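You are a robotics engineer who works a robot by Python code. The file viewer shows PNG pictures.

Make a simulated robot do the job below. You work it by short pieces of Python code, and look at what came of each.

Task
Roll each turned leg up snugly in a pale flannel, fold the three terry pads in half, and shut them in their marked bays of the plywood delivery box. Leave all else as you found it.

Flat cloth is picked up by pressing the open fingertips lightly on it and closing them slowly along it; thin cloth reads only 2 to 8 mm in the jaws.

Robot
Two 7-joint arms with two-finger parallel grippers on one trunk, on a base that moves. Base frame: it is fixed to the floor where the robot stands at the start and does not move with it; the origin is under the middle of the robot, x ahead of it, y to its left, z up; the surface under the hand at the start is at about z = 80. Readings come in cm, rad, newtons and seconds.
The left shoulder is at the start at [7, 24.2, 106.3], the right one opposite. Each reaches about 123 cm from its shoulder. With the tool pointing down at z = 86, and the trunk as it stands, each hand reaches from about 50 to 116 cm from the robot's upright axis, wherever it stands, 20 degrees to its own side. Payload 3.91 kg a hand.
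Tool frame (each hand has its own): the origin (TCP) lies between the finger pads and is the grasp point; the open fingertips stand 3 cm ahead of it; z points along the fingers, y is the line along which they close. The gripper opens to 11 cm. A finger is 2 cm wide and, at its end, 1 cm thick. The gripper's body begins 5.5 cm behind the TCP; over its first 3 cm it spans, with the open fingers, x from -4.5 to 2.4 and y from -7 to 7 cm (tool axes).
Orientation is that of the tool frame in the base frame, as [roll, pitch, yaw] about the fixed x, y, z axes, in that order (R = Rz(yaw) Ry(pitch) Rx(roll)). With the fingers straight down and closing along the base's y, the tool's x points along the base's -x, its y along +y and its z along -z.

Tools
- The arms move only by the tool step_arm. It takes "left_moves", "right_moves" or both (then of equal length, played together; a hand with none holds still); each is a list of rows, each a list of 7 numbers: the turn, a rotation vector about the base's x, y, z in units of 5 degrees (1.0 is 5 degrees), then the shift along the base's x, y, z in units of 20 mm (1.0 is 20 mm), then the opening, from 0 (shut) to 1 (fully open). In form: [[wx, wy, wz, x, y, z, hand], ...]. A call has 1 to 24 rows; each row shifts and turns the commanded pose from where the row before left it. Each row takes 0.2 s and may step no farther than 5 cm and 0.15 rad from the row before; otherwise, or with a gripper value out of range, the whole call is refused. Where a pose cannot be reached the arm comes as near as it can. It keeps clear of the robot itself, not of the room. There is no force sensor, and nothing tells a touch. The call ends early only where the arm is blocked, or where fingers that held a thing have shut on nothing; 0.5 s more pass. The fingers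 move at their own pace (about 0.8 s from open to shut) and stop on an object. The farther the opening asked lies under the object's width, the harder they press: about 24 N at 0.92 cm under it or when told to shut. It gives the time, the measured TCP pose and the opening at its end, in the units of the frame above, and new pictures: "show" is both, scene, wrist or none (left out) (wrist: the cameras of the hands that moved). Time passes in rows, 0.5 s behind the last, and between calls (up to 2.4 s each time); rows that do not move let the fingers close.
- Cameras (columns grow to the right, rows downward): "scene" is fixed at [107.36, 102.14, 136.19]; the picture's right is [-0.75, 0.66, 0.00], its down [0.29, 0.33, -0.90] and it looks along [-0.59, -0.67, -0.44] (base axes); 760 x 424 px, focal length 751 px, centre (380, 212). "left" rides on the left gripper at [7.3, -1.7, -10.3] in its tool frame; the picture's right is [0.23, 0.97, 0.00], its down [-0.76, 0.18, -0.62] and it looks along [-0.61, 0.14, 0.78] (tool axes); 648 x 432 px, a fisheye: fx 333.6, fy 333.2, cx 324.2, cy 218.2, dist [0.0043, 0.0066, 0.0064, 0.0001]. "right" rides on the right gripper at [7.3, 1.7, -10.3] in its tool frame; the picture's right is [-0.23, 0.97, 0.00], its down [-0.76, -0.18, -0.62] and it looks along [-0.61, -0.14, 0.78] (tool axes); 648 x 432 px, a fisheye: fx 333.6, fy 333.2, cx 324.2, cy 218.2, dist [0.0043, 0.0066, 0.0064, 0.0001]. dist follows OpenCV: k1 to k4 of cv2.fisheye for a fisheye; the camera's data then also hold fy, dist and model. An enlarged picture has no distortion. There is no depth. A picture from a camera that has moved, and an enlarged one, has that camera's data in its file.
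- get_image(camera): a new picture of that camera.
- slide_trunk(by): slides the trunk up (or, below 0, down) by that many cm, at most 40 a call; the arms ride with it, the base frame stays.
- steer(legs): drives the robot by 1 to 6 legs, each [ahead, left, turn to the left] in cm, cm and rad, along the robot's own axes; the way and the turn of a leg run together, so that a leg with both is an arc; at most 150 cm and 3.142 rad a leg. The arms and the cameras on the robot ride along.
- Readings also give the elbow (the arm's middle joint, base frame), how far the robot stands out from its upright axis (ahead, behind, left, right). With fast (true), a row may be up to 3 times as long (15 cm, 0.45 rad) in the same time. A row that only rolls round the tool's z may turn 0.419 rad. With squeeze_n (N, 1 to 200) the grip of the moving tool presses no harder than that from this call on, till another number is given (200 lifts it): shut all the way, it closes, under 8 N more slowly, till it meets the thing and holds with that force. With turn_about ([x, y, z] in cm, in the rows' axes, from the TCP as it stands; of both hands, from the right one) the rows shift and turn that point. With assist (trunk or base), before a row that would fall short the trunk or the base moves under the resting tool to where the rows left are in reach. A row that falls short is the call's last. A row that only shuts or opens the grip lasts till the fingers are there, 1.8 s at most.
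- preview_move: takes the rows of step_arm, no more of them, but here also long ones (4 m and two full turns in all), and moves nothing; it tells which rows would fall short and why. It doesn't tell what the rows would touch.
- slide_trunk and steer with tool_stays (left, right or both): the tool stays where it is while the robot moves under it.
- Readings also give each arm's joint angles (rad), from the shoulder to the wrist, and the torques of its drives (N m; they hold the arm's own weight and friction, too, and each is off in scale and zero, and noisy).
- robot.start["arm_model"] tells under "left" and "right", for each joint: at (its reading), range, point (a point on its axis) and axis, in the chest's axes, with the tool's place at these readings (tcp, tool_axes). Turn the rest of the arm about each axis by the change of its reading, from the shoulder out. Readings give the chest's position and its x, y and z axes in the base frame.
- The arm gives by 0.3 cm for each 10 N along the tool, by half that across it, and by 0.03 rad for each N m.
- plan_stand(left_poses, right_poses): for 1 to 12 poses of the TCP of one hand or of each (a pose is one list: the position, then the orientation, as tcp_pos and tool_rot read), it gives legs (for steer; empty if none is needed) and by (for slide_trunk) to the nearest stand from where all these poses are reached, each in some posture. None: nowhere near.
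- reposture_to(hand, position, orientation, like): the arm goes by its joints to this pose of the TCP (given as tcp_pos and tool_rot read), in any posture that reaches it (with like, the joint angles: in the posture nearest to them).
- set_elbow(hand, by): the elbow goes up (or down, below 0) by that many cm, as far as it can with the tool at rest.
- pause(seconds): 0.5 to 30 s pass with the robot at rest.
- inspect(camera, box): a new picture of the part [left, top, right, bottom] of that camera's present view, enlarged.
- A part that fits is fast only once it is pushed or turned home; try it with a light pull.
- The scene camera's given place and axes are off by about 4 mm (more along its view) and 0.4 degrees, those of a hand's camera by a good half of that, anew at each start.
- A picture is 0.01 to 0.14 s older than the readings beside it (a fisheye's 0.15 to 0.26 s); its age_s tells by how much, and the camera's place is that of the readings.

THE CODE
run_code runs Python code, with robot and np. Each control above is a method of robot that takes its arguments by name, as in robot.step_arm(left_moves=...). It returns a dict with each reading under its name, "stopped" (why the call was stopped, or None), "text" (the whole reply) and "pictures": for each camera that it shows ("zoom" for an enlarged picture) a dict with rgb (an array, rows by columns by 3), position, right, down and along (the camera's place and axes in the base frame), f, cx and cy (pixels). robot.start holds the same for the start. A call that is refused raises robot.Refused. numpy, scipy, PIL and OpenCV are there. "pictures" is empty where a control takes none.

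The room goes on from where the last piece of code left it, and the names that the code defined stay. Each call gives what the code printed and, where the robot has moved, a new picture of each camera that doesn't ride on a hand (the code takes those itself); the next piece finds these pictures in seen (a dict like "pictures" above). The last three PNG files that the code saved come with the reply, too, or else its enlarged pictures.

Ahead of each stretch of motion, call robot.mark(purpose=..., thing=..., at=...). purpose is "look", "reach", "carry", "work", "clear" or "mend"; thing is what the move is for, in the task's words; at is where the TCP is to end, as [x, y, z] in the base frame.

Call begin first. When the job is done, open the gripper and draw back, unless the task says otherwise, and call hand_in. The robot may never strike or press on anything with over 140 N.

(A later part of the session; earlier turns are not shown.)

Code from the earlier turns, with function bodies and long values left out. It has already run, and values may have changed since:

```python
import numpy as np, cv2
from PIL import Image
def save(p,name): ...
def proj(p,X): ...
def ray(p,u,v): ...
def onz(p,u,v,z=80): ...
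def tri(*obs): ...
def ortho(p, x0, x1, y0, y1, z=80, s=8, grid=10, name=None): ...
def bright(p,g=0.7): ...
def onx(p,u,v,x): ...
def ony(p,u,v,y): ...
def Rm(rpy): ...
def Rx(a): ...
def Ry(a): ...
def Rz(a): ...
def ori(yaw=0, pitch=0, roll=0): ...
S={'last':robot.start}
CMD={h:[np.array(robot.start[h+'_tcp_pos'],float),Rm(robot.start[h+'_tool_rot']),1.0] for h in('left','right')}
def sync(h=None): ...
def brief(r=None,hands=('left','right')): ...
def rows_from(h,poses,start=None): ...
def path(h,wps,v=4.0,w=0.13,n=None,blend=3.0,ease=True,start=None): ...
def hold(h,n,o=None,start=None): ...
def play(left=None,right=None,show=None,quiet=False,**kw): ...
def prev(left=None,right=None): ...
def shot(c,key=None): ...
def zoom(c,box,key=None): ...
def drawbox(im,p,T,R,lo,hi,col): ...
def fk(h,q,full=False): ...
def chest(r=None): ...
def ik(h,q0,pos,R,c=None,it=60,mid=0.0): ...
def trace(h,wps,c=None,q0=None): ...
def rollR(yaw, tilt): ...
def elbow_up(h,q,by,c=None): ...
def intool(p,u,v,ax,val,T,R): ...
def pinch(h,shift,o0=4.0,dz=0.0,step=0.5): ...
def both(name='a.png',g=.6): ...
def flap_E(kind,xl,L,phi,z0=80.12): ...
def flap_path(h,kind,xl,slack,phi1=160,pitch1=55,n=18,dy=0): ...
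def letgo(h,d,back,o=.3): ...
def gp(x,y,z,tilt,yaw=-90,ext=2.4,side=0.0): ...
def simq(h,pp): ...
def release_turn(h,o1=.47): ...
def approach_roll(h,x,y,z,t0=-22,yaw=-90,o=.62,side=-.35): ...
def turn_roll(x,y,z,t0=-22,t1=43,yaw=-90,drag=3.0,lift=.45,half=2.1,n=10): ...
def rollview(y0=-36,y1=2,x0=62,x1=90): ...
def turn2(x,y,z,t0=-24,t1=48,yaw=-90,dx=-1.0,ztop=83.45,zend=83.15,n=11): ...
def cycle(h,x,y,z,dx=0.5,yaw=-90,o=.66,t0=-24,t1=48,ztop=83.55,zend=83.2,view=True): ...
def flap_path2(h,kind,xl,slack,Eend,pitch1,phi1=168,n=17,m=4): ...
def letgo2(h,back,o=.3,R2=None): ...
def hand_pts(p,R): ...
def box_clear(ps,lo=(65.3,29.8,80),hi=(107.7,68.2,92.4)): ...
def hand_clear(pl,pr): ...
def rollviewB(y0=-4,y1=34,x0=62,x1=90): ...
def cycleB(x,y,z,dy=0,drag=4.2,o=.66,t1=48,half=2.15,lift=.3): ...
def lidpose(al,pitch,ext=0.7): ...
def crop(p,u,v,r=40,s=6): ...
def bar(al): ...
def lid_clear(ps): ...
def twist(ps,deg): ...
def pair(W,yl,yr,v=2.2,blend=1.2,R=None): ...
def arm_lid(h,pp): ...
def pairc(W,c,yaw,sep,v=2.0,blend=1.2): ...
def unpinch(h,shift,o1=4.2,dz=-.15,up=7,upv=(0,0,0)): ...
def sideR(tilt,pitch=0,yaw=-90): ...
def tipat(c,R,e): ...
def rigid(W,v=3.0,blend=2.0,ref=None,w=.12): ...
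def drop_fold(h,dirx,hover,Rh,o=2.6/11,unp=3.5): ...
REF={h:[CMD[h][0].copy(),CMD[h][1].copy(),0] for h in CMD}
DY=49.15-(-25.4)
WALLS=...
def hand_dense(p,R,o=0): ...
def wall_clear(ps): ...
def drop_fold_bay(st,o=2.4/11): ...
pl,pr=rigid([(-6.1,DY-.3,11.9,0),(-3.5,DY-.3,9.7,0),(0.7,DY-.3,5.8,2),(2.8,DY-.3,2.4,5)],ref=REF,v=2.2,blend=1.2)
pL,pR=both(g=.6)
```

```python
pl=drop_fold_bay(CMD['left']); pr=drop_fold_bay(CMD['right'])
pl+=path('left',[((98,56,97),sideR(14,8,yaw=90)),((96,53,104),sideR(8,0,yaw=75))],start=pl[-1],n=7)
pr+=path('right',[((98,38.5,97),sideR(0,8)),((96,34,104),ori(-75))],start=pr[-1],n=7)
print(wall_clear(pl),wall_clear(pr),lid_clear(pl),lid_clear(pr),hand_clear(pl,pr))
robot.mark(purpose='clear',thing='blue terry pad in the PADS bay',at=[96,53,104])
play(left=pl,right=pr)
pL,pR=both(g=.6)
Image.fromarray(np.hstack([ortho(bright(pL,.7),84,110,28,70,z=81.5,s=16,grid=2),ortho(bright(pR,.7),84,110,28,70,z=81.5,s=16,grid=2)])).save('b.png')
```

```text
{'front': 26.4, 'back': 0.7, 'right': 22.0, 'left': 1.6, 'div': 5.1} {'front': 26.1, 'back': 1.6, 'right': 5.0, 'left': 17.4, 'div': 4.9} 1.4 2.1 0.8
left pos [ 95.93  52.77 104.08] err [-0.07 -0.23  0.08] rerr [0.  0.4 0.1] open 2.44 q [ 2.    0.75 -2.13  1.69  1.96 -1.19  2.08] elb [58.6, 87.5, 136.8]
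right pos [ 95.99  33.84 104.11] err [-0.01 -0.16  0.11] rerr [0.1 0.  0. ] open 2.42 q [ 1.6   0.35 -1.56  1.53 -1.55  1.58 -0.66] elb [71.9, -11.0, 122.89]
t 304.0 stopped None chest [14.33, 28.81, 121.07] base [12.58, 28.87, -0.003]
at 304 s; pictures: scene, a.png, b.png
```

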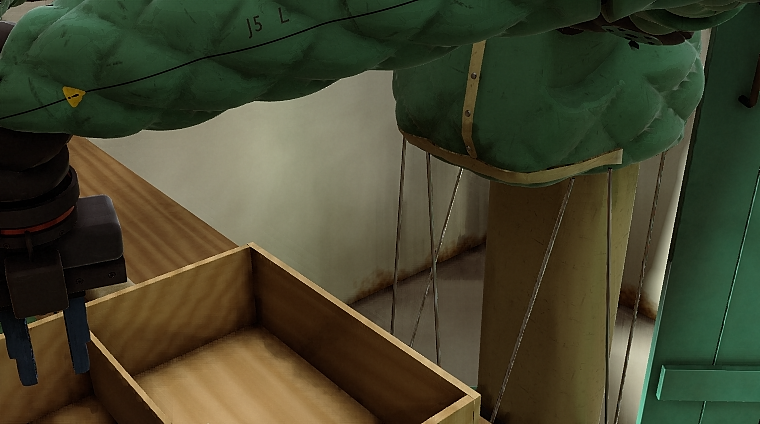

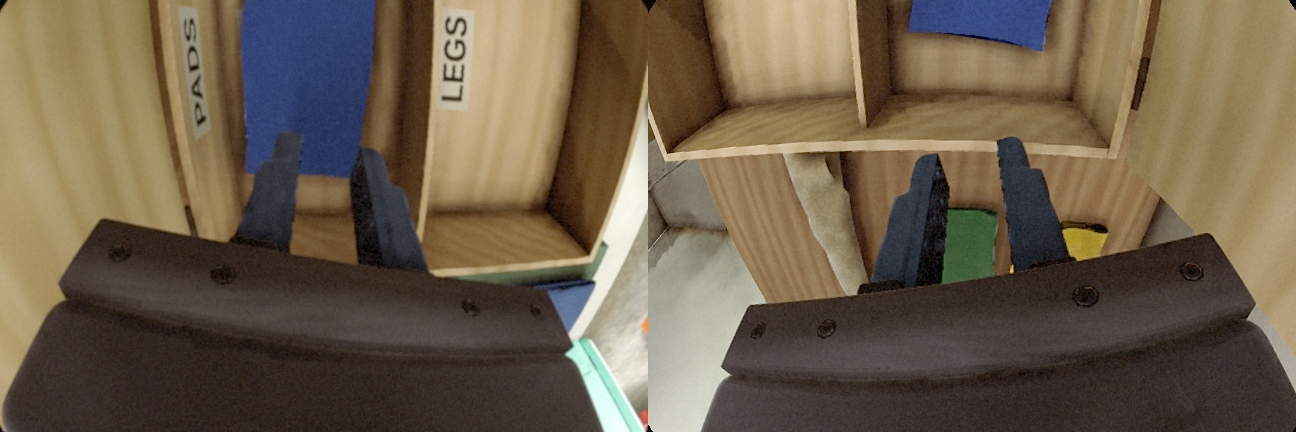

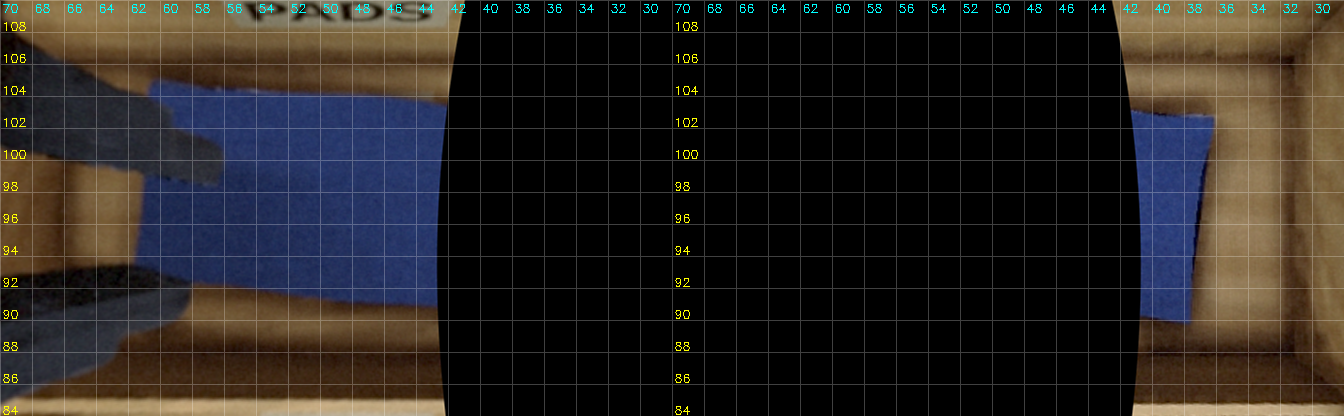

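```python
z=zoom('right',[240,0,420,70]); z2_=zoom('left',[220,110,400,200]); Image.fromarray(np.hstack([bright(z,.55)['rgb'],bright(z2_,.55)['rgb']])).save('c.png')
pl=path('left',[((95,24,103),ori(20),4.3/11),((94,14.5,97),ori(0),4.3/11),((94,13.2,90),ori(0),4.3/11)],v=3.8,blend=2.5)
pr=path('right',[((95,4,103),ori(-20),4.3/11),((94,-4.3,97),ori(0),4.3/11),((94,-5.0,90),ori(0),4.3/11)],n=len(pl),v=3.8,blend=2.5)
print(len(pl),box_clear(pl),lid_clear(pl),hand_clear(pl,pr)); prev(left=pl,right=pr)
robot.mark(purpose='reach',thing='ends of the folded green terry pad',at=[94,13.2,83.7])
play(left=pl,right=pr)
pL,pR=both(g=.7)
Image.fromarray(np.hstack([ortho(bright(pL,.7),84,118,-14,22,z=80.9,s=18,grid=2),ortho(bright(pR,.7),84,118,-14,22,z=80.9,s=18,grid=2)])).save('b.png')
```

```text
14 7.1 6.5 0.7
every row is in reach
left pos [93.92 13.14 90.02] err [-0.08 -0.06  0.02] rerr [ 0.2 -0.3  0.1] open 4.22 q [ 1.73  0.12 -2.02  1.43  1.79 -1.17  1.24] elb [73.6, 56.0, 128.3]
right pos [93.99 -4.99 90.06] err [-0.01  0.01  0.06] rerr [ 0.2  0.1 -0.1] open 4.41 q [ 1.45  0.93 -1.61  1.7  -1.67  1.44 -2.36] elb [55.0, -36.8, 116.8]
t 308.1 stopped None chest [14.3, 28.16, 121.1] base [12.58, 28.87, -0.003]
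at 308 s; pictures: scene, c.png, a.png, b.png
```

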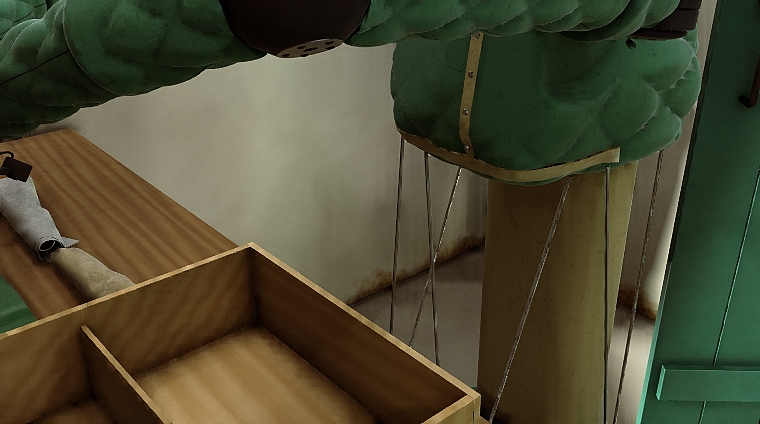

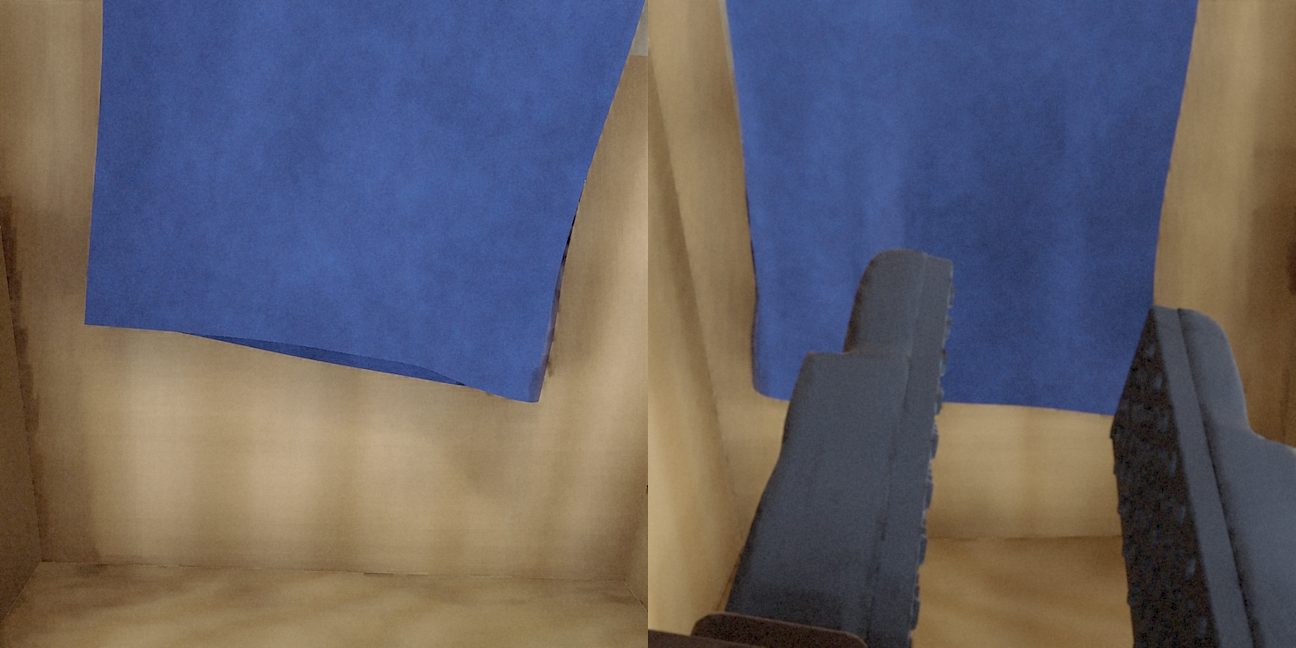

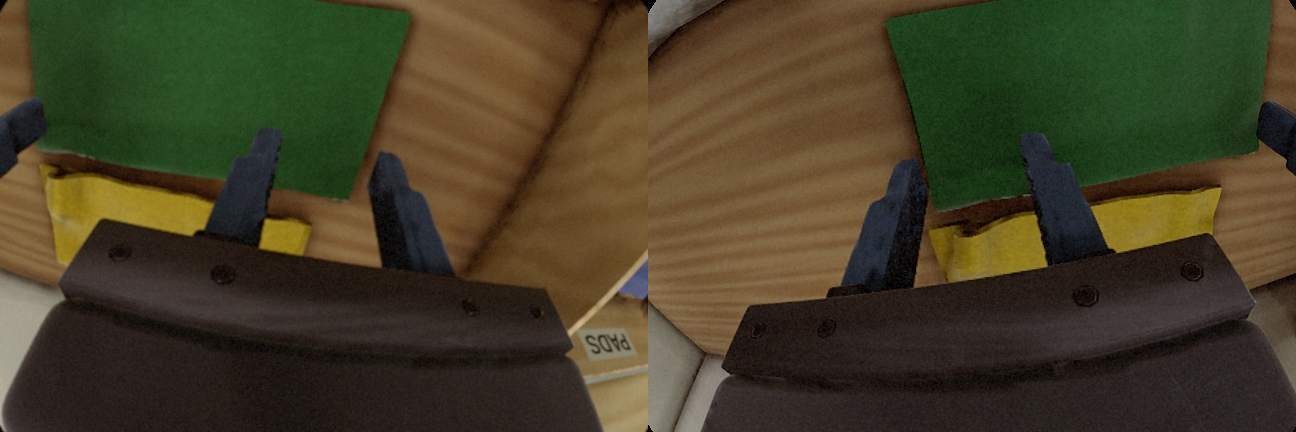

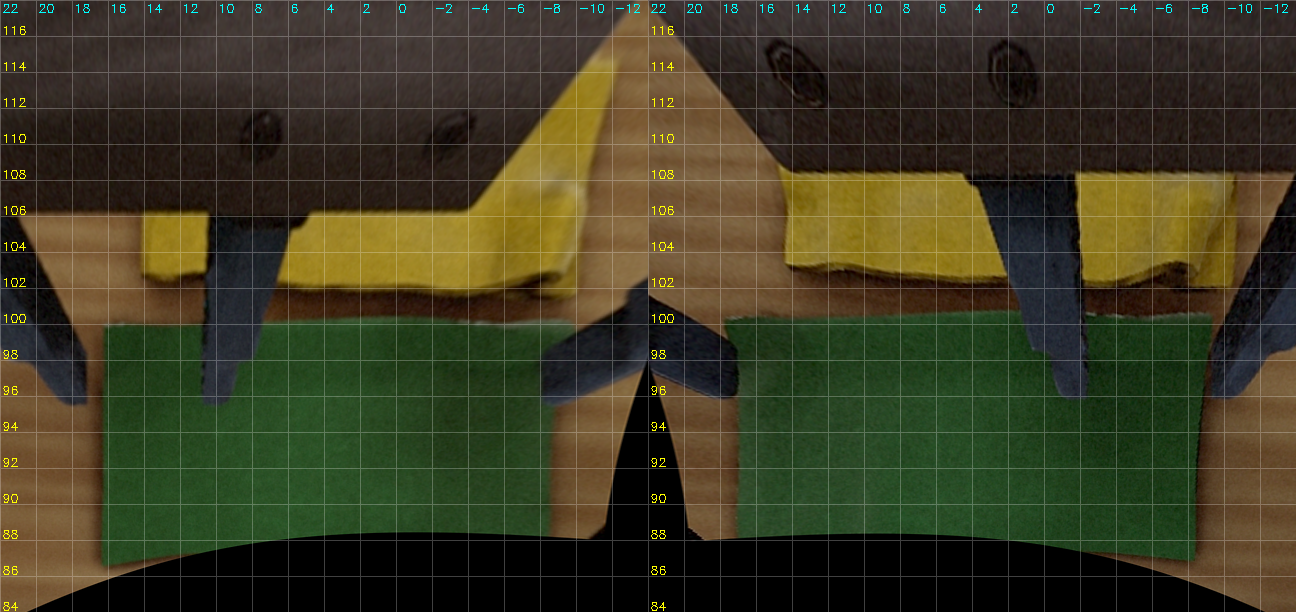

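```python
pl=path('left',[((94.0,13.0,83.68),ori(0),4.3/11)],n=5); pr=path('right',[((93.9,-5.2,83.68),ori(0),4.3/11)],n=5)
play(left=pl,right=pr); print(S['last']['left_joint torques'],S['last']['right_joint torques'])
robot.mark(purpose='work',thing='pinch both ends of the folded green pad',at=[94,11.7,83.65])
play(left=pinch('left',(0,-1.4,0),o0=4.3,dz=-.04),right=pinch('right',(0,1.4,0),o0=4.3,dz=-.04))
pL,pR=both(g=.6)
```

```text
left pos [93.98 12.97 83.76] err [-0.02 -0.03  0.08] rerr [ 0.1 -0.3  0.2] open 4.22 q [ 1.66  0.1  -2.05  1.39  1.74 -1.12  1.24] elb [74.1, 54.9, 124.4]
right pos [93.93 -5.26 83.81] err [ 0.03 -0.06  0.13] rerr [ 0.3  0.2 -0.1] open 4.28 q [ 1.4   0.91 -1.65  1.66 -1.7   1.36 -2.37] elb [55.3, -36.2, 114.5]
t 309.7 stopped None chest [14.24, 28.15, 121.05] base [12.58, 28.88, -0.003]
[67.91, 0.73, 20.86, -3.11, 0.13, 0.04, -0.08] [36.72, 5.41, 19.12, -3.83, 0.18, 0.48, 0.38]
left pos [94.02 11.64 83.74] err [0.02 0.04 0.1 ] rerr [ 0.4 -0.  -0.2] open 0.5 q [ 1.66  0.07 -2.05  1.36  1.76 -1.13  1.23] elb [74.1, 53.3, 124.4]
right pos [93.96 -3.84 83.83] err [ 0.06 -0.04  0.19] rerr [ 0.2  0.2 -0.2] open 0.48 q [ 1.4   0.9  -1.65  1.67 -1.71  1.36 -2.35] elb [56.0, -35.6, 114.3]
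t 311.6 stopped None chest [14.24, 28.16, 120.99] base [12.58, 28.88, -0.003]
at 312 s; pictures: scene, a.png
```

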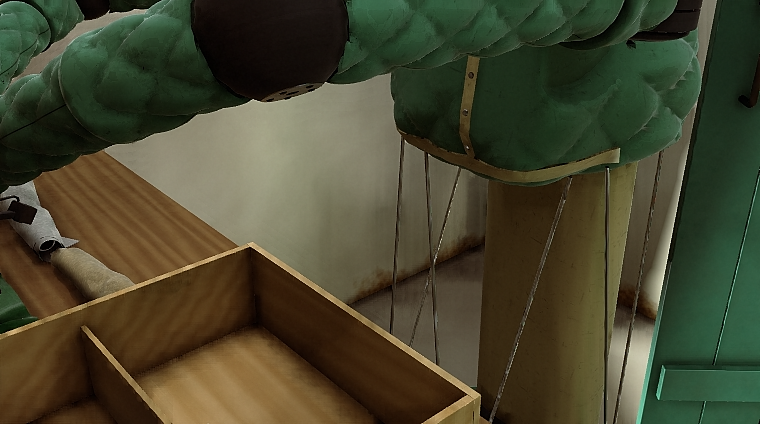

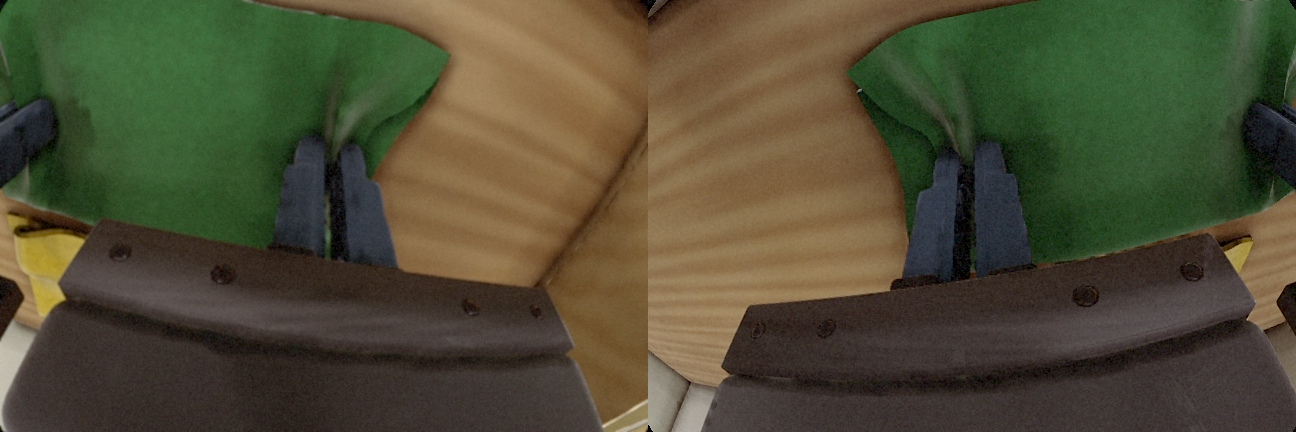

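```python
robot.mark(purpose='mend',thing='spread the green pad\'s ends again',at=[94,13.2,83.65])
def iron(h,shift,o0=.6,o1=4.9,dz=0.0):
    p,R,_=CMD[h]; sh=np.array(shift,float); out=[]
    for w in (1.4,2.1,2.8,3.5,4.2,o1,o1,o1):
        out.append((p+sh*min(1,(w-o0)/(o1-o0))+[0,0,dz],R,w/11))
    return out
pl=iron('left',(0,1.6,0),dz=-.05); pr=iron('right',(0,-1.6,0))
pl+=path('left',[(pl[-1][0]+[0,0,2],None),((96,13.5,91),ori(-25))],start=pl[-1],n=5,blend=1)
pr+=path('right',[(pr[-1][0]+[0,0,2],None),((96,-5.5,91),ori(-25))],start=pr[-1],n=5,blend=1)
play(left=pl,right=pr)
pL,pR=both(g=.6)
Image.fromarray(np.hstack([ortho(bright(pL,.7),84,118,-14,22,z=80.9,s=18,grid=2),ortho(bright(pR,.7),84,118,-14,22,z=80.9,s=18,grid=2)])).save('b.png')
```

```text
left pos [95.93 13.51 91.08] err [-0.07  0.01  0.08] rerr [ 0.1 -0.  -0.1] open 4.87 q [ 1.72  0.13 -1.99  1.39  1.79 -1.21  0.75] elb [73.7, 56.2, 127.7]
right pos [96.03 -5.52 91.07] err [ 0.03 -0.02  0.07] rerr [ 0.   0.1 -0. ] open 4.85 q [ 1.46  0.91 -1.61  1.65 -1.66  1.45 -1.96] elb [55.9, -36.0, 117.2]
t 315.4 stopped None chest [14.32, 28.14, 121.13] base [12.58, 28.88, -0.003]
at 315 s; pictures: scene, a.png, b.png
```

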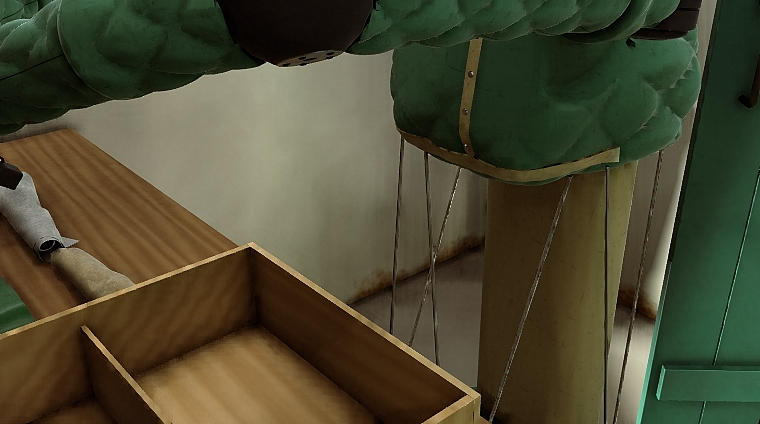

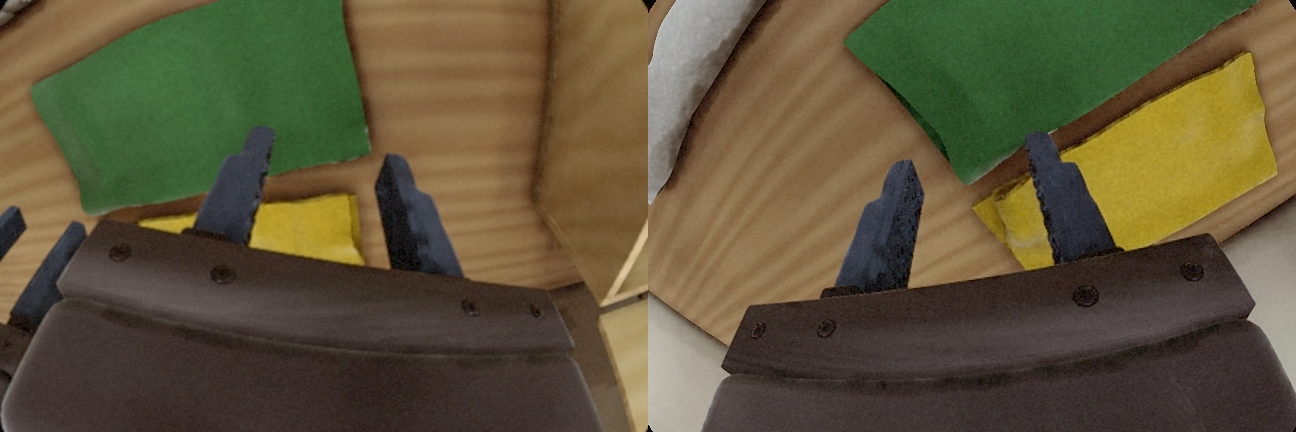

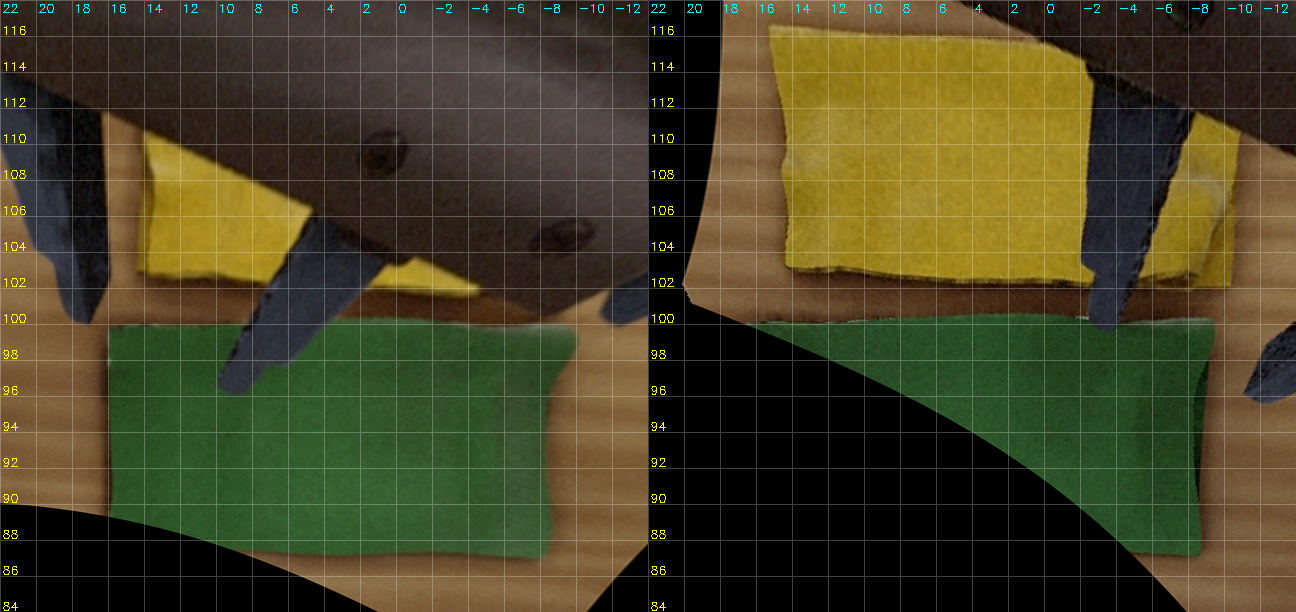

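```python
def foldpose(N,o,yaw=0,pit=-8.5,hy=-90):
    R=Rz(yaw)@sideR(0,pit,yaw=hy); u=Rz(yaw)@Ry(-pit)@np.array([1.,0,0])
    return np.array(N,float)+u*o/2-3*R[:,2],R
def fold_pinch(N,yaw=0,o0=3.3,push=2.1,hy=-90,pit=-8.5):
    n=Rz(yaw)@np.array([1.,0,0]); out=[]
    for w in list(np.arange(o0-.45,1.35,-.45)):
        out.append((*foldpose(np.array(N)+n*push*(o0-w)/(o0-.65),w,yaw,pit,hy),w/11))
    e=foldpose(np.array(N)+n*push,.65,yaw,pit,hy)
    return out+[(*e,0.0)]*4
NL=(97.0,12.2,80.66); NR=(97.1,-4.6,80.66)
a_=foldpose(NL,3.3); b_=foldpose(NR,3.3)
pl=path('left',[(a_[0]+[0,0,2.5],a_[1],3.3/11),(a_[0],a_[1],3.3/11)],v=1.6,w=.135,blend=.8)
pr=path('right',[(b_[0]+[0,0,2.5],b_[1],3.3/11),(b_[0],b_[1],3.3/11)],v=1.6,w=.135,blend=.8,n=len(pl))
print(len(pl),hand_clear(pl,pr),box_clear(pl),arm_lid('left',pl))
robot.mark(purpose='reach',thing='fold of the green terry pad',at=[float(v) for v in a_[0]])
play(left=pl,right=pr); print(S['last']['left_joint torques'],S['last']['right_joint torques'])
pL,pR=both(g=.55)
```

```text
12 2.1 8.2 (np.float64(9.9), np.float64(9.9))
left pos [98.99 12.17 83.52] err [-0.09 -0.03  0.14] rerr [ 0.  -0.3  0.1] open 3.28 q [ 1.54  0.06 -1.9   1.13  1.81 -1.32 -0.54] elb [74.1, 52.3, 118.5]
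right pos [99.19 -4.63 83.48] err [ 0.01 -0.03  0.1 ] rerr [ 0.4 -0.1  0.2] open 3.44 q [ 1.39  0.79 -1.62  1.44 -1.59  1.48 -0.93] elb [59.9, -31.5, 113.6]
t 318.4 stopped None chest [14.36, 28.15, 121.16] base [12.58, 28.88, -0.003]
[71.98, -1.68, 21.9, -2.53, 0.27, -0.14, -0.06] [41.64, 3.54, 20.04, -2.91, 0.43, 0.62, 0.05]
at 318 s; pictures: scene, a.png
```

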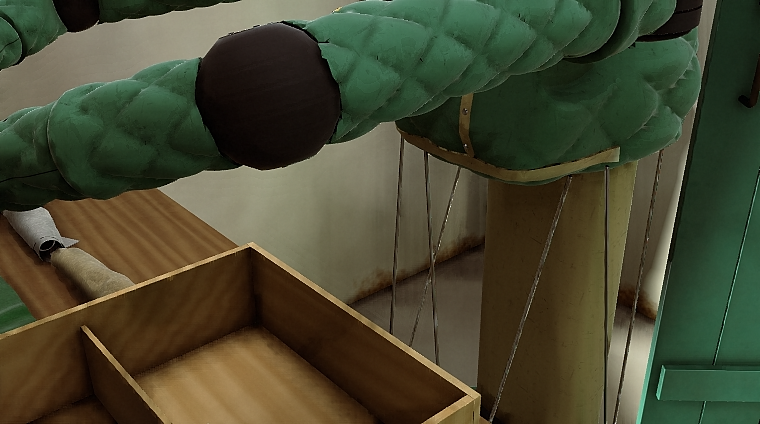

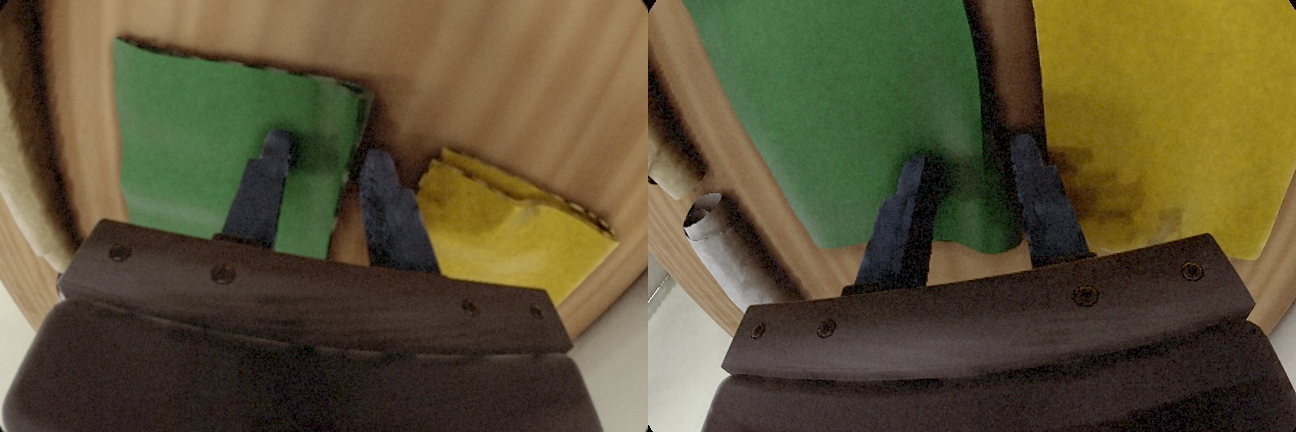

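```python
print(WALLS)
print(S['last']['text'])
pL,pR=both('a.png')
save(shot('scene'),'b.png')
```

```text
[((65.3, 30.1, 80), (66.1, 68.2, 91.75)), ((106.8, 30.1, 80), (107.7, 68.2, 91.75)), ((65.3, 30.1, 80), (107.7, 31.0, 91.75)), ((65.3, 67.0, 80), (107.7, 68.2, 91.75)), ((87.1, 30.1, 80), (88.0, 68.2, 89.8))]
time_s: 318.4
left_tcp_pos: [98.99, 12.17, 83.52]
left_tool_rot: [-2.998, 0.0, 1.573]
left_opening: 3.28
left_joint angles: [1.543, 0.058, -1.904, 1.133, 1.812, -1.319, -0.541]
left_joint torques: [71.98, -1.68, 21.9, -2.53, 0.27, -0.14, -0.06]
left_elbow: [74.1, 52.3, 118.5]
right_tcp_pos: [99.19, -4.63, 83.48]
right_tool_rot: [-2.995, -0.007, 1.574]
right_opening: 3.44
right_joint angles: [1.386, 0.789, -1.62, 1.436, -1.592, 1.48, -0.927]
right_joint torques: [41.64, 3.54, 20.04, -2.91, 0.43, 0.62, 0.05]
right_elbow: [59.9, -31.5, 113.6]
left joints allow a turn about the tool's z of: [2.443, -3.665]
right joints allow a turn about the tool's z of: [3.84, -1.92]
trunk travel left (down, up): [-65.7, 28.3]
robot x, y, heading: [12.58, 28.88, -0.003]
stands out: [95.0, 27.0, 33.0, 69.0]
chest position: [14.36, 28.15, 121.16]
chest axes: [[0.9999, -0.0014, -0.0114], [0.0014, 1.0, 0.0034], [0.0114, -0.0034, 0.9999]]
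at 318 s; pictures: a.png, b.png
```

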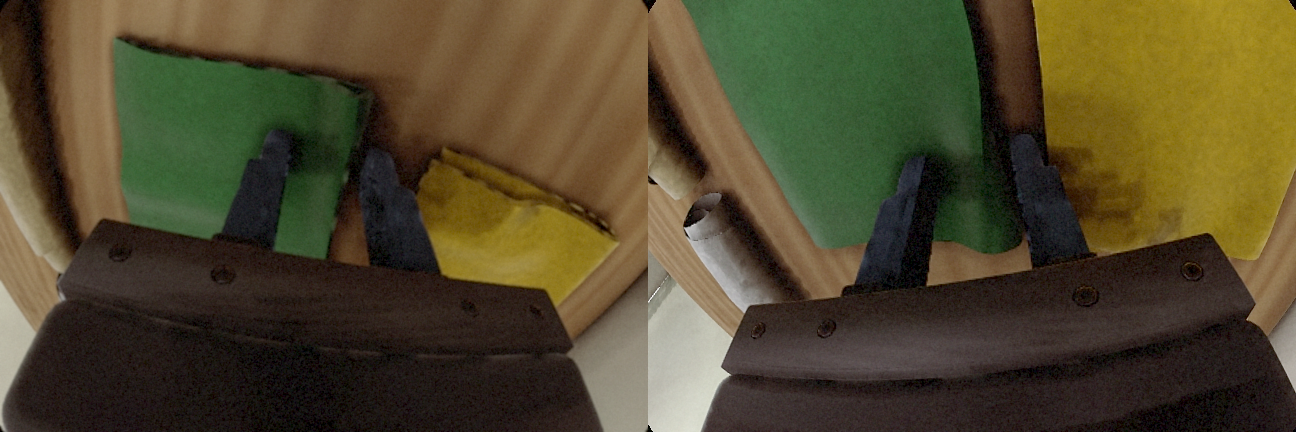

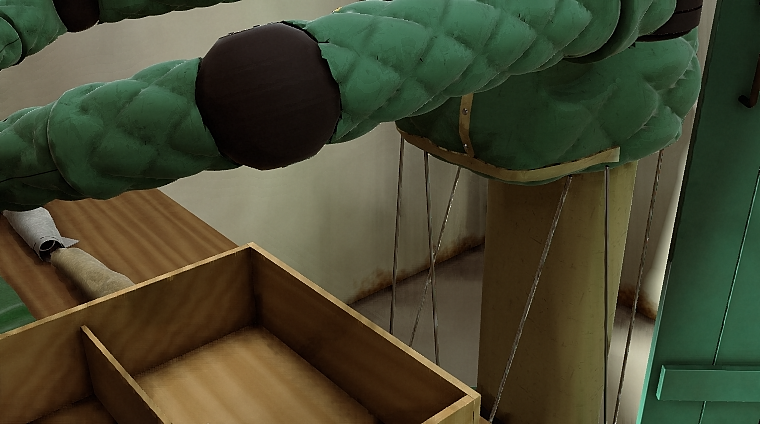

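```python
NL=np.array([97.0,12.2,80.66]); NR=np.array([97.1,-4.6,80.66])
pl=fold_pinch(NL); pr=fold_pinch(NR)
robot.mark(purpose='reach',thing='folded green terry pad',at=[float(v) for v in np.round(pr[-1][0],1)])
r=play(left=pl,right=pr)
pL,pR=both('a.png')
```

```text
left pos [99.71 12.08 83.85] err [-0.15 -0.12  0.27] rerr [-0.2  0.   0.1] open 0.69 q [ 1.54  0.05 -1.89  1.1   1.82 -1.33 -0.56] elb [74.1, 51.8, 118.3]
right pos [99.93 -4.54 83.76] err [-0.03  0.06  0.18] rerr [0.4 0.1 0.2] open 0.84 q [ 1.39  0.77 -1.62  1.41 -1.59  1.49 -0.94] elb [60.4, -30.9, 113.6]
t 320.1 stopped None chest [14.27, 28.17, 121.17] base [12.58, 28.88, -0.003]
at 320 s; pictures: scene, a.png
```

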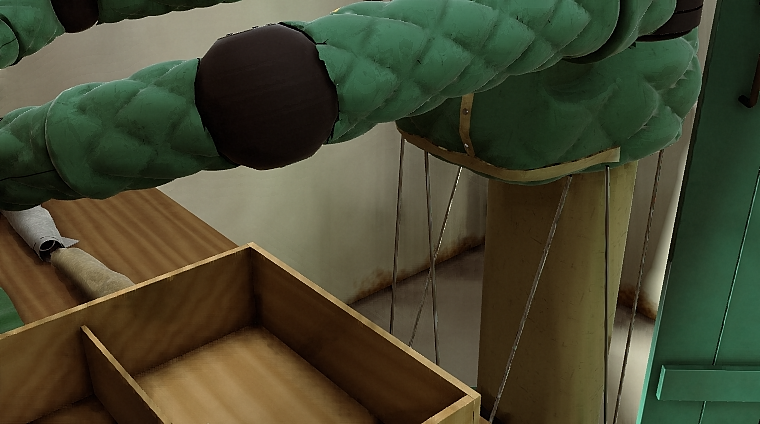

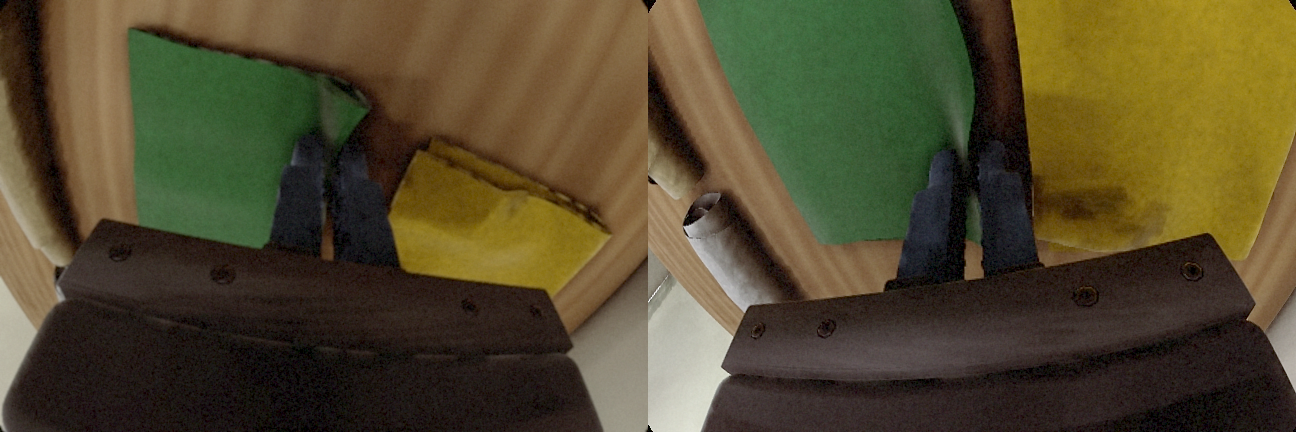

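```python
REF={h:[CMD[h][0].copy(),CMD[h][1].copy(),0.0] for h in CMD}
TIP0={h:REF[h][0]+3*REF[h][1][:,2] for h in REF}; print(TIP0)
pl,pr=rigid([(-.8,0,3,2),(-4.5,0.5,11,6),(-5.5,1.5,17,8.5)],ref=REF,v=3.0)
print(len(pl),box_clear(pl),hand_clear(pl,pr))
robot.mark(purpose='carry',thing='folded green terry pad',at=[float(v) for v in np.round(pr[-1][0],1)])
r=play(left=pl,right=pr)
pL,pR=both('a.png')
```

```text
{'left': array([99.42143016, 12.2       , 80.61196194]), 'right': array([99.52143016, -4.6       , 80.61196194])}
8 8.4 3.0
left pos [ 93.85  13.64 100.68] err [-0.07 -0.06  0.07] rerr [-0.3  0.1  0. ] open 0.55 q [ 1.77  0.18 -1.86  1.47  1.79 -1.34 -0.34] elb [73.0, 59.1, 130.8]
right pos [ 94.05  -3.13 100.63] err [ 0.03 -0.03  0.02] rerr [-0.   0.2  0. ] open 0.65 q [ 1.54  0.92 -1.54  1.73 -1.6   1.58 -0.76] elb [55.8, -36.4, 120.2]
t 322.2 stopped None chest [14.27, 28.16, 121.16] base [12.58, 28.88, -0.003]
at 322 s; pictures: scene, a.png
```

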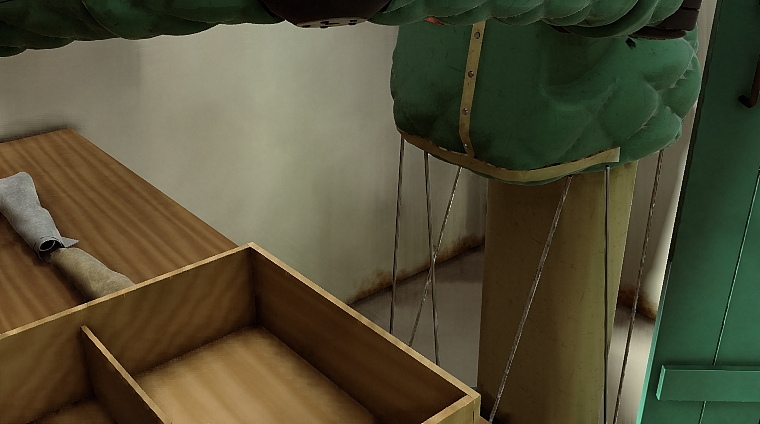

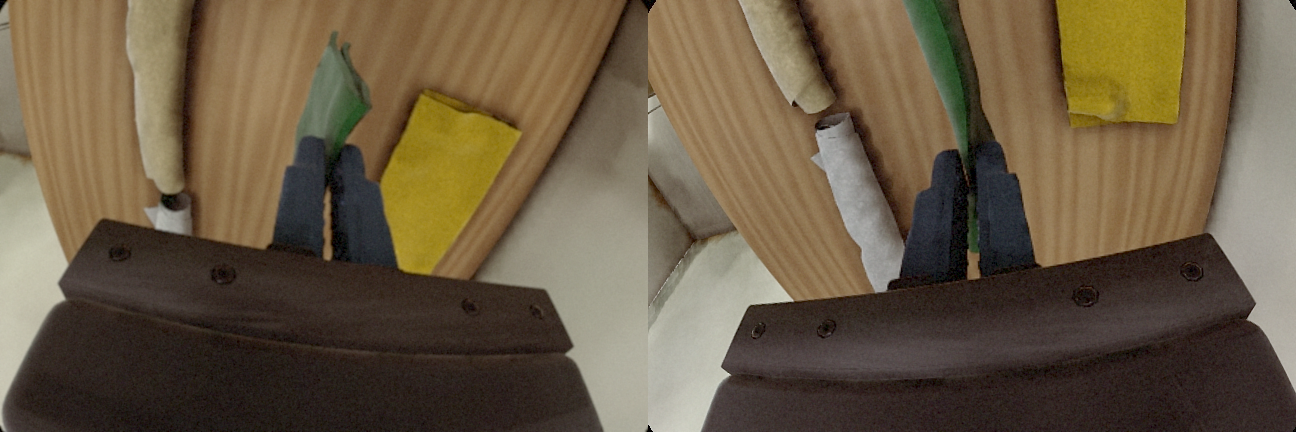

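```python
z1=zoom('left',[270,10,410,160]); z2=zoom('right',[220,0,380,170])
save(bright(z1,.6),'a.png'); save(bright(z2,.6),'b.png')
print(z1['rgb'].shape,z2['rgb'].shape)
```

```text
(648, 648, 3) (648, 648, 3)
at 324 s; pictures: a.png, b.png
```

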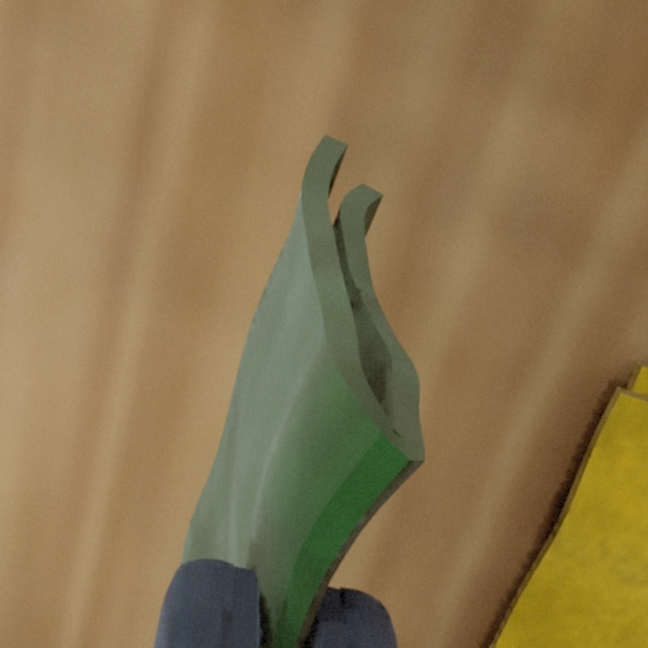

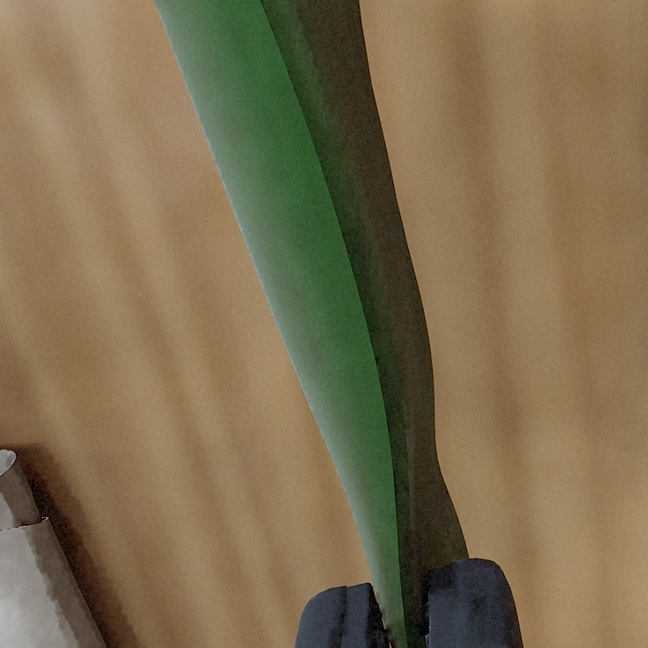

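```python
def ony(p,u,v,y):
    d=ray(p,u,v); t=(y-p['position'][1])/d[1]
    return np.round(p['position']+t*d,2)
print(z1['position'])
for y in (17.3,17.8,18.3):
    print(y,ony(z1,337,140,y),ony(z1,373,190,y),ony(z1,420,460,y))
for (u,v) in [(337,140),(373,190),(420,460)]: print(np.round(ray(z1,u,v),3))
```

```text
[ 92.27  20.96 110.95]
17.3 [95.05 17.3  77.57] [95.49 17.3  83.81] [94.74 17.3  99.65]
17.8 [94.67 17.8  82.13] [95.05 17.8  87.51] [ 94.4  17.8 101.2]
18.3 [94.29 18.3  86.69] [94.61 18.3  91.22] [ 94.06  18.3  102.74]
[ 0.082 -0.109 -0.991]
[ 0.117 -0.133 -0.984]
[ 0.203 -0.302 -0.931]
at 324 s; pictures: none, as the robot has not moved
```

```python
def W_(x,z,pit,dy=45.1,T=None,p0=-8.5):
    T=T if T is not None else TIP0
    return (x-(T['left'][0]+T['right'][0])/2,dy,z-T['left'][2],pit-p0)
Wc=[W_(94.5,106.5,2,dy=9),W_(96,107.5,5,dy=24),W_(99.5,107,9,dy=43),W_(102.2,99,14),W_(102.8,95.0,14)]
pl,pr=rigid(Wc,ref=REF,v=3.6,blend=3)
print(len(pl),wall_clear(pl),wall_clear(pr),lid_clear(pl),lid_clear(pr),hand_clear(pl,pr),arm_lid('left',pl),arm_lid('right',pr))
for p,R,_ in pl: print(np.round(p+3*R[:,2],1),end=' ')
prev(pl,pr); simq('left',pl); simq('right',pr)
```

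```text
18 {'front': 29.7, 'back': 4.7, 'right': 15.2, 'left': 9.2, 'div': 13.7} {'front': 30.4, 'back': 4.6, 'right': 9.0, 'left': 22.2, 'div': 13.7} 1.0 0.9 3.0 (np.float64(6.9), np.float64(19.0)) (np.float64(6.8), np.float64(19.0))
[94.  14.9 99.1] [ 94.2  17.2 101.7] [ 94.3  19.4 104.3] [ 94.5  22.  106.2] [ 94.9  25.3 106.8] [ 95.2  28.7 107. ] [ 95.5  32.1 107.2] [ 95.9  35.6 107.4] [ 96.5  39.  107.4] [ 97.1  42.4 107.3] [ 97.7  45.8 107.2] [ 98.3  49.2 107.2] [ 99.   52.6 107. ] [ 99.8  55.  105.8] [100.8  56.2 103.1] [101.8  57.   99.9] [102.5  57.3  96.5] [102.8  57.3  95. ] every row is in reach
left q [ 1.77  0.81 -1.95  1.62  1.52 -1.15 -0.74] elbow [ 60.  89. 128.] min [ 59.  59. 128.] max [ 73.  89. 136.] wrist [ 97.  57. 116.] e 0.00
right q [ 1.54  0.2  -1.61  1.36 -1.83  1.43 -0.39] elbow [ 74.  -4. 119.] min [ 58. -36. 119.] max [ 74.  -4. 125.] wrist [ 98.  41. 116.] e 0.00
at 324 s; pictures: scene
```

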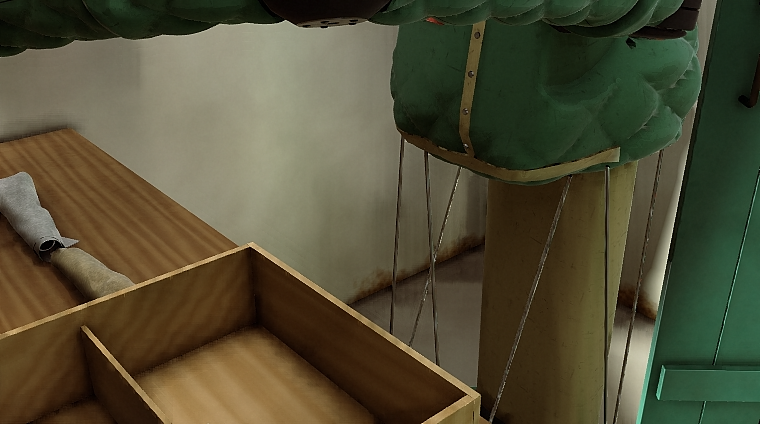

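```python
r=robot.get_image(camera='left'); print({k:r[k] for k in r if k in('time_s','left_tcp_pos','right_tcp_pos','left_opening','right_opening')})
print({h:(np.round(CMD[h][0],2),CMD[h][2]) for h in CMD})
Wc=[W_(94.5,106.5,2,dy=9),W_(96,107.5,6,dy=24),W_(99.5,107,12,dy=43),W_(101.8,99,18),W_(102.3,95.0,18)]
pl,pr=rigid(Wc,ref=REF,v=3.6,blend=3)
print(len(pl),wall_clear(pl),wall_clear(pr),lid_clear(pl),lid_clear(pr),hand_clear(pl,pr),arm_lid('left',pl),arm_lid('right',pr))
pL,pR=both('a.png')
```

```text
{}
{'left': (array([ 93.92,  13.7 , 100.61]), np.float64(0.0)), 'right': (array([ 94.02,  -3.1 , 100.61]), np.float64(0.0))}
18 {'front': 29.2, 'back': 5.1, 'right': 15.2, 'left': 9.2, 'div': 12.7} {'front': 29.3, 'back': 5.0, 'right': 9.0, 'left': 21.9, 'div': 12.8} 1.6 1.5 3.0 (np.float64(8.8), np.float64(18.6)) (np.float64(8.7), np.float64(18.6))
at 324 s; pictures: a.png
```

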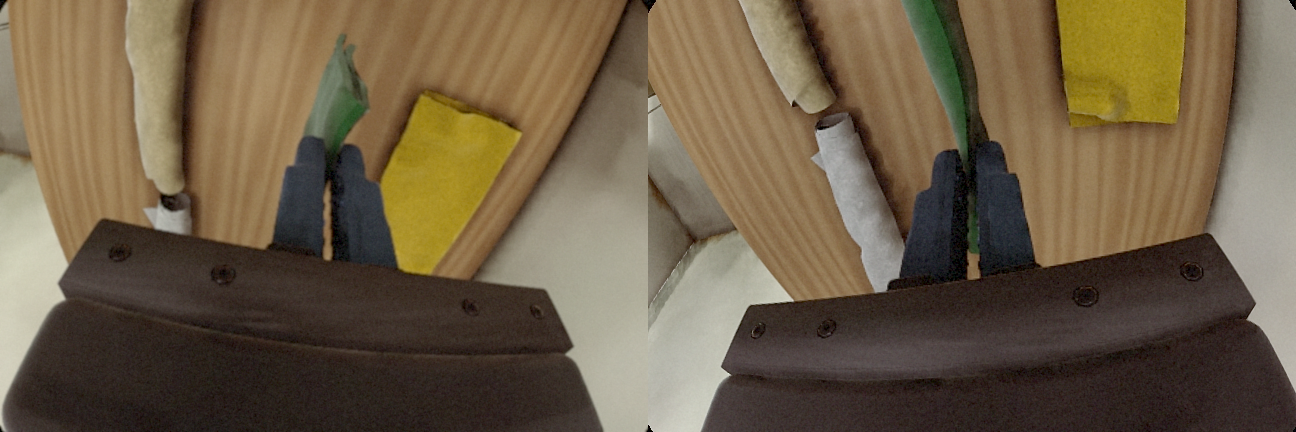

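```python
Wc=[W_(94.5,106.5,2,dy=9),W_(96,107.5,6,dy=24),W_(99.3,107,12,dy=43),W_(101.6,99.5,19),W_(102.1,95.5,19)]
pl,pr=rigid(Wc,ref=REF,v=3.6,blend=3)
print(len(pl),lid_clear(pl),lid_clear(pr))
robot.mark(purpose='carry',thing='folded green terry pad',at=[float(v) for v in np.round(pr[-1][0],1)])
r=play(left=pl,right=pr)
pL,pR=both('a.png')
```

```text
18 1.8 1.7
left pos [101.01  57.15  98.32] err [-0.06 -0.15 -0.02] rerr [-0.1 -0.4 -0.4] open 0.53 q [ 1.8   0.84 -1.97  1.72  1.41 -1.11 -0.64] elb [58.1, 90.6, 128.7]
right pos [101.12  40.41  98.37] err [-0.05 -0.09  0.03] rerr [-0.  -0.3 -0.1] open 0.65 q [ 1.56  0.25 -1.63  1.48 -1.91  1.4  -0.3 ] elb [73.2, -5.5, 120.4]
t 329.1 stopped None chest [14.35, 28.88, 121.08] base [12.58, 28.88, -0.003]
at 329 s; pictures: scene, a.png
```

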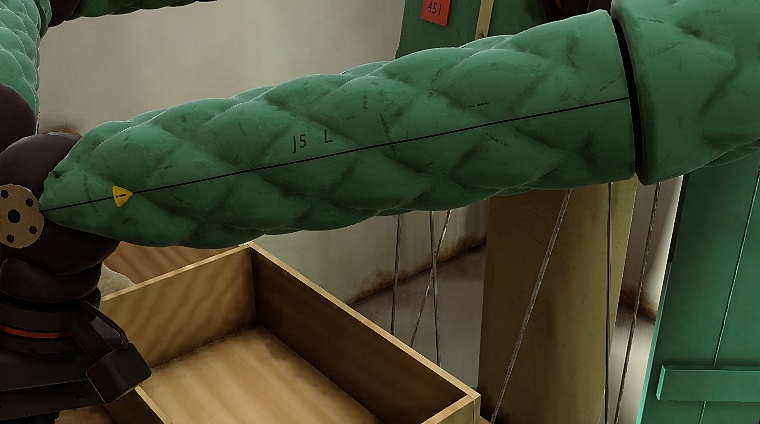

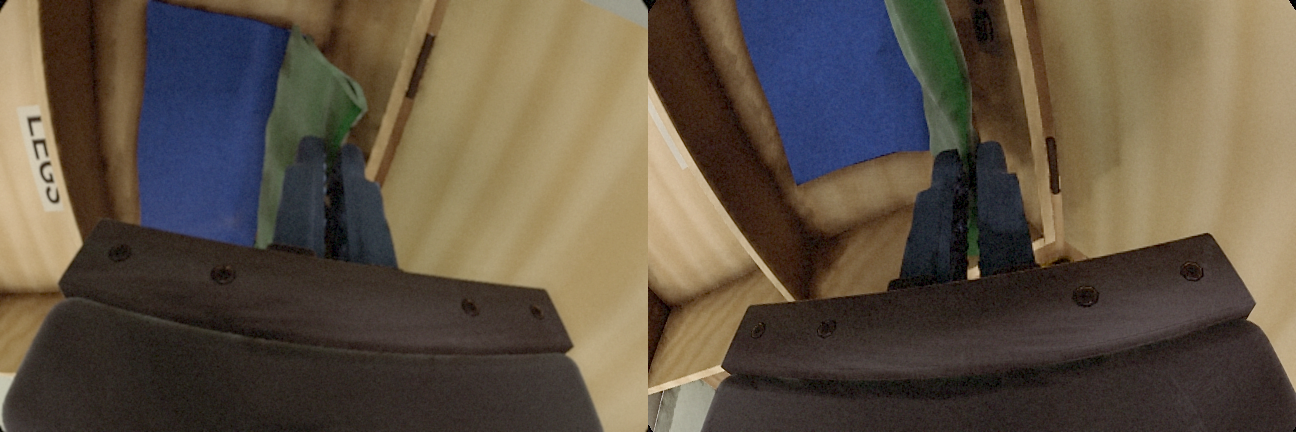

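```python
print('green corner',onz(pL,292,30,82),onz(pL,292,30,83.5),'lower edge',onz(pL,262,200,83),onz(pR,925,125,83) if False else onz(pR,925-648,125,83))
print('blue',onz(pL,150,2,81.6),onz(pL,140,220,81.6),onz(pR,797-648,185,81.6),onz(pR,925-648,152,81.6))
z1=zoom('left',[230,0,400,170]); save(bright(z1,.6),'b.png')
Wl=[W_(102.0,93.3,18),W_(100.3,91.1,12),W_(96.7,87.2,3),W_(94.5,83.8,-4)]
pl,pr=rigid(Wl,ref=REF,v=1.8,blend=1.5,w=.07)
print(len(pl),wall_clear(pl),wall_clear(pr),lid_clear(pl),hand_clear(pl,pr),arm_lid('left',pl),arm_lid('right',pr))
prev(pl,pr)
```

```text
green corner [103.24  61.03  82.  ] [102.83  61.23  83.5 ] lower edge [102.9   45.45  83.  ] [101.88  38.53  83.  ]
blue [92.58 62.34 81.6 ] [90.95 42.45 81.6 ] [89.67 37.49 81.6 ] [101.27  35.64  81.6 ]
9 {'front': 22.8, 'back': 4.5, 'right': 21.8, 'left': 3.8, 'div': 3.0} {'front': 22.9, 'back': 4.5, 'right': 5.0, 'left': 17.6, 'div': 3.1} 1.8 3.0 (np.float64(7.4), np.float64(8.4)) (np.float64(7.3), np.float64(8.4))
every row is in reach
at 330 s; pictures: scene, b.png
```

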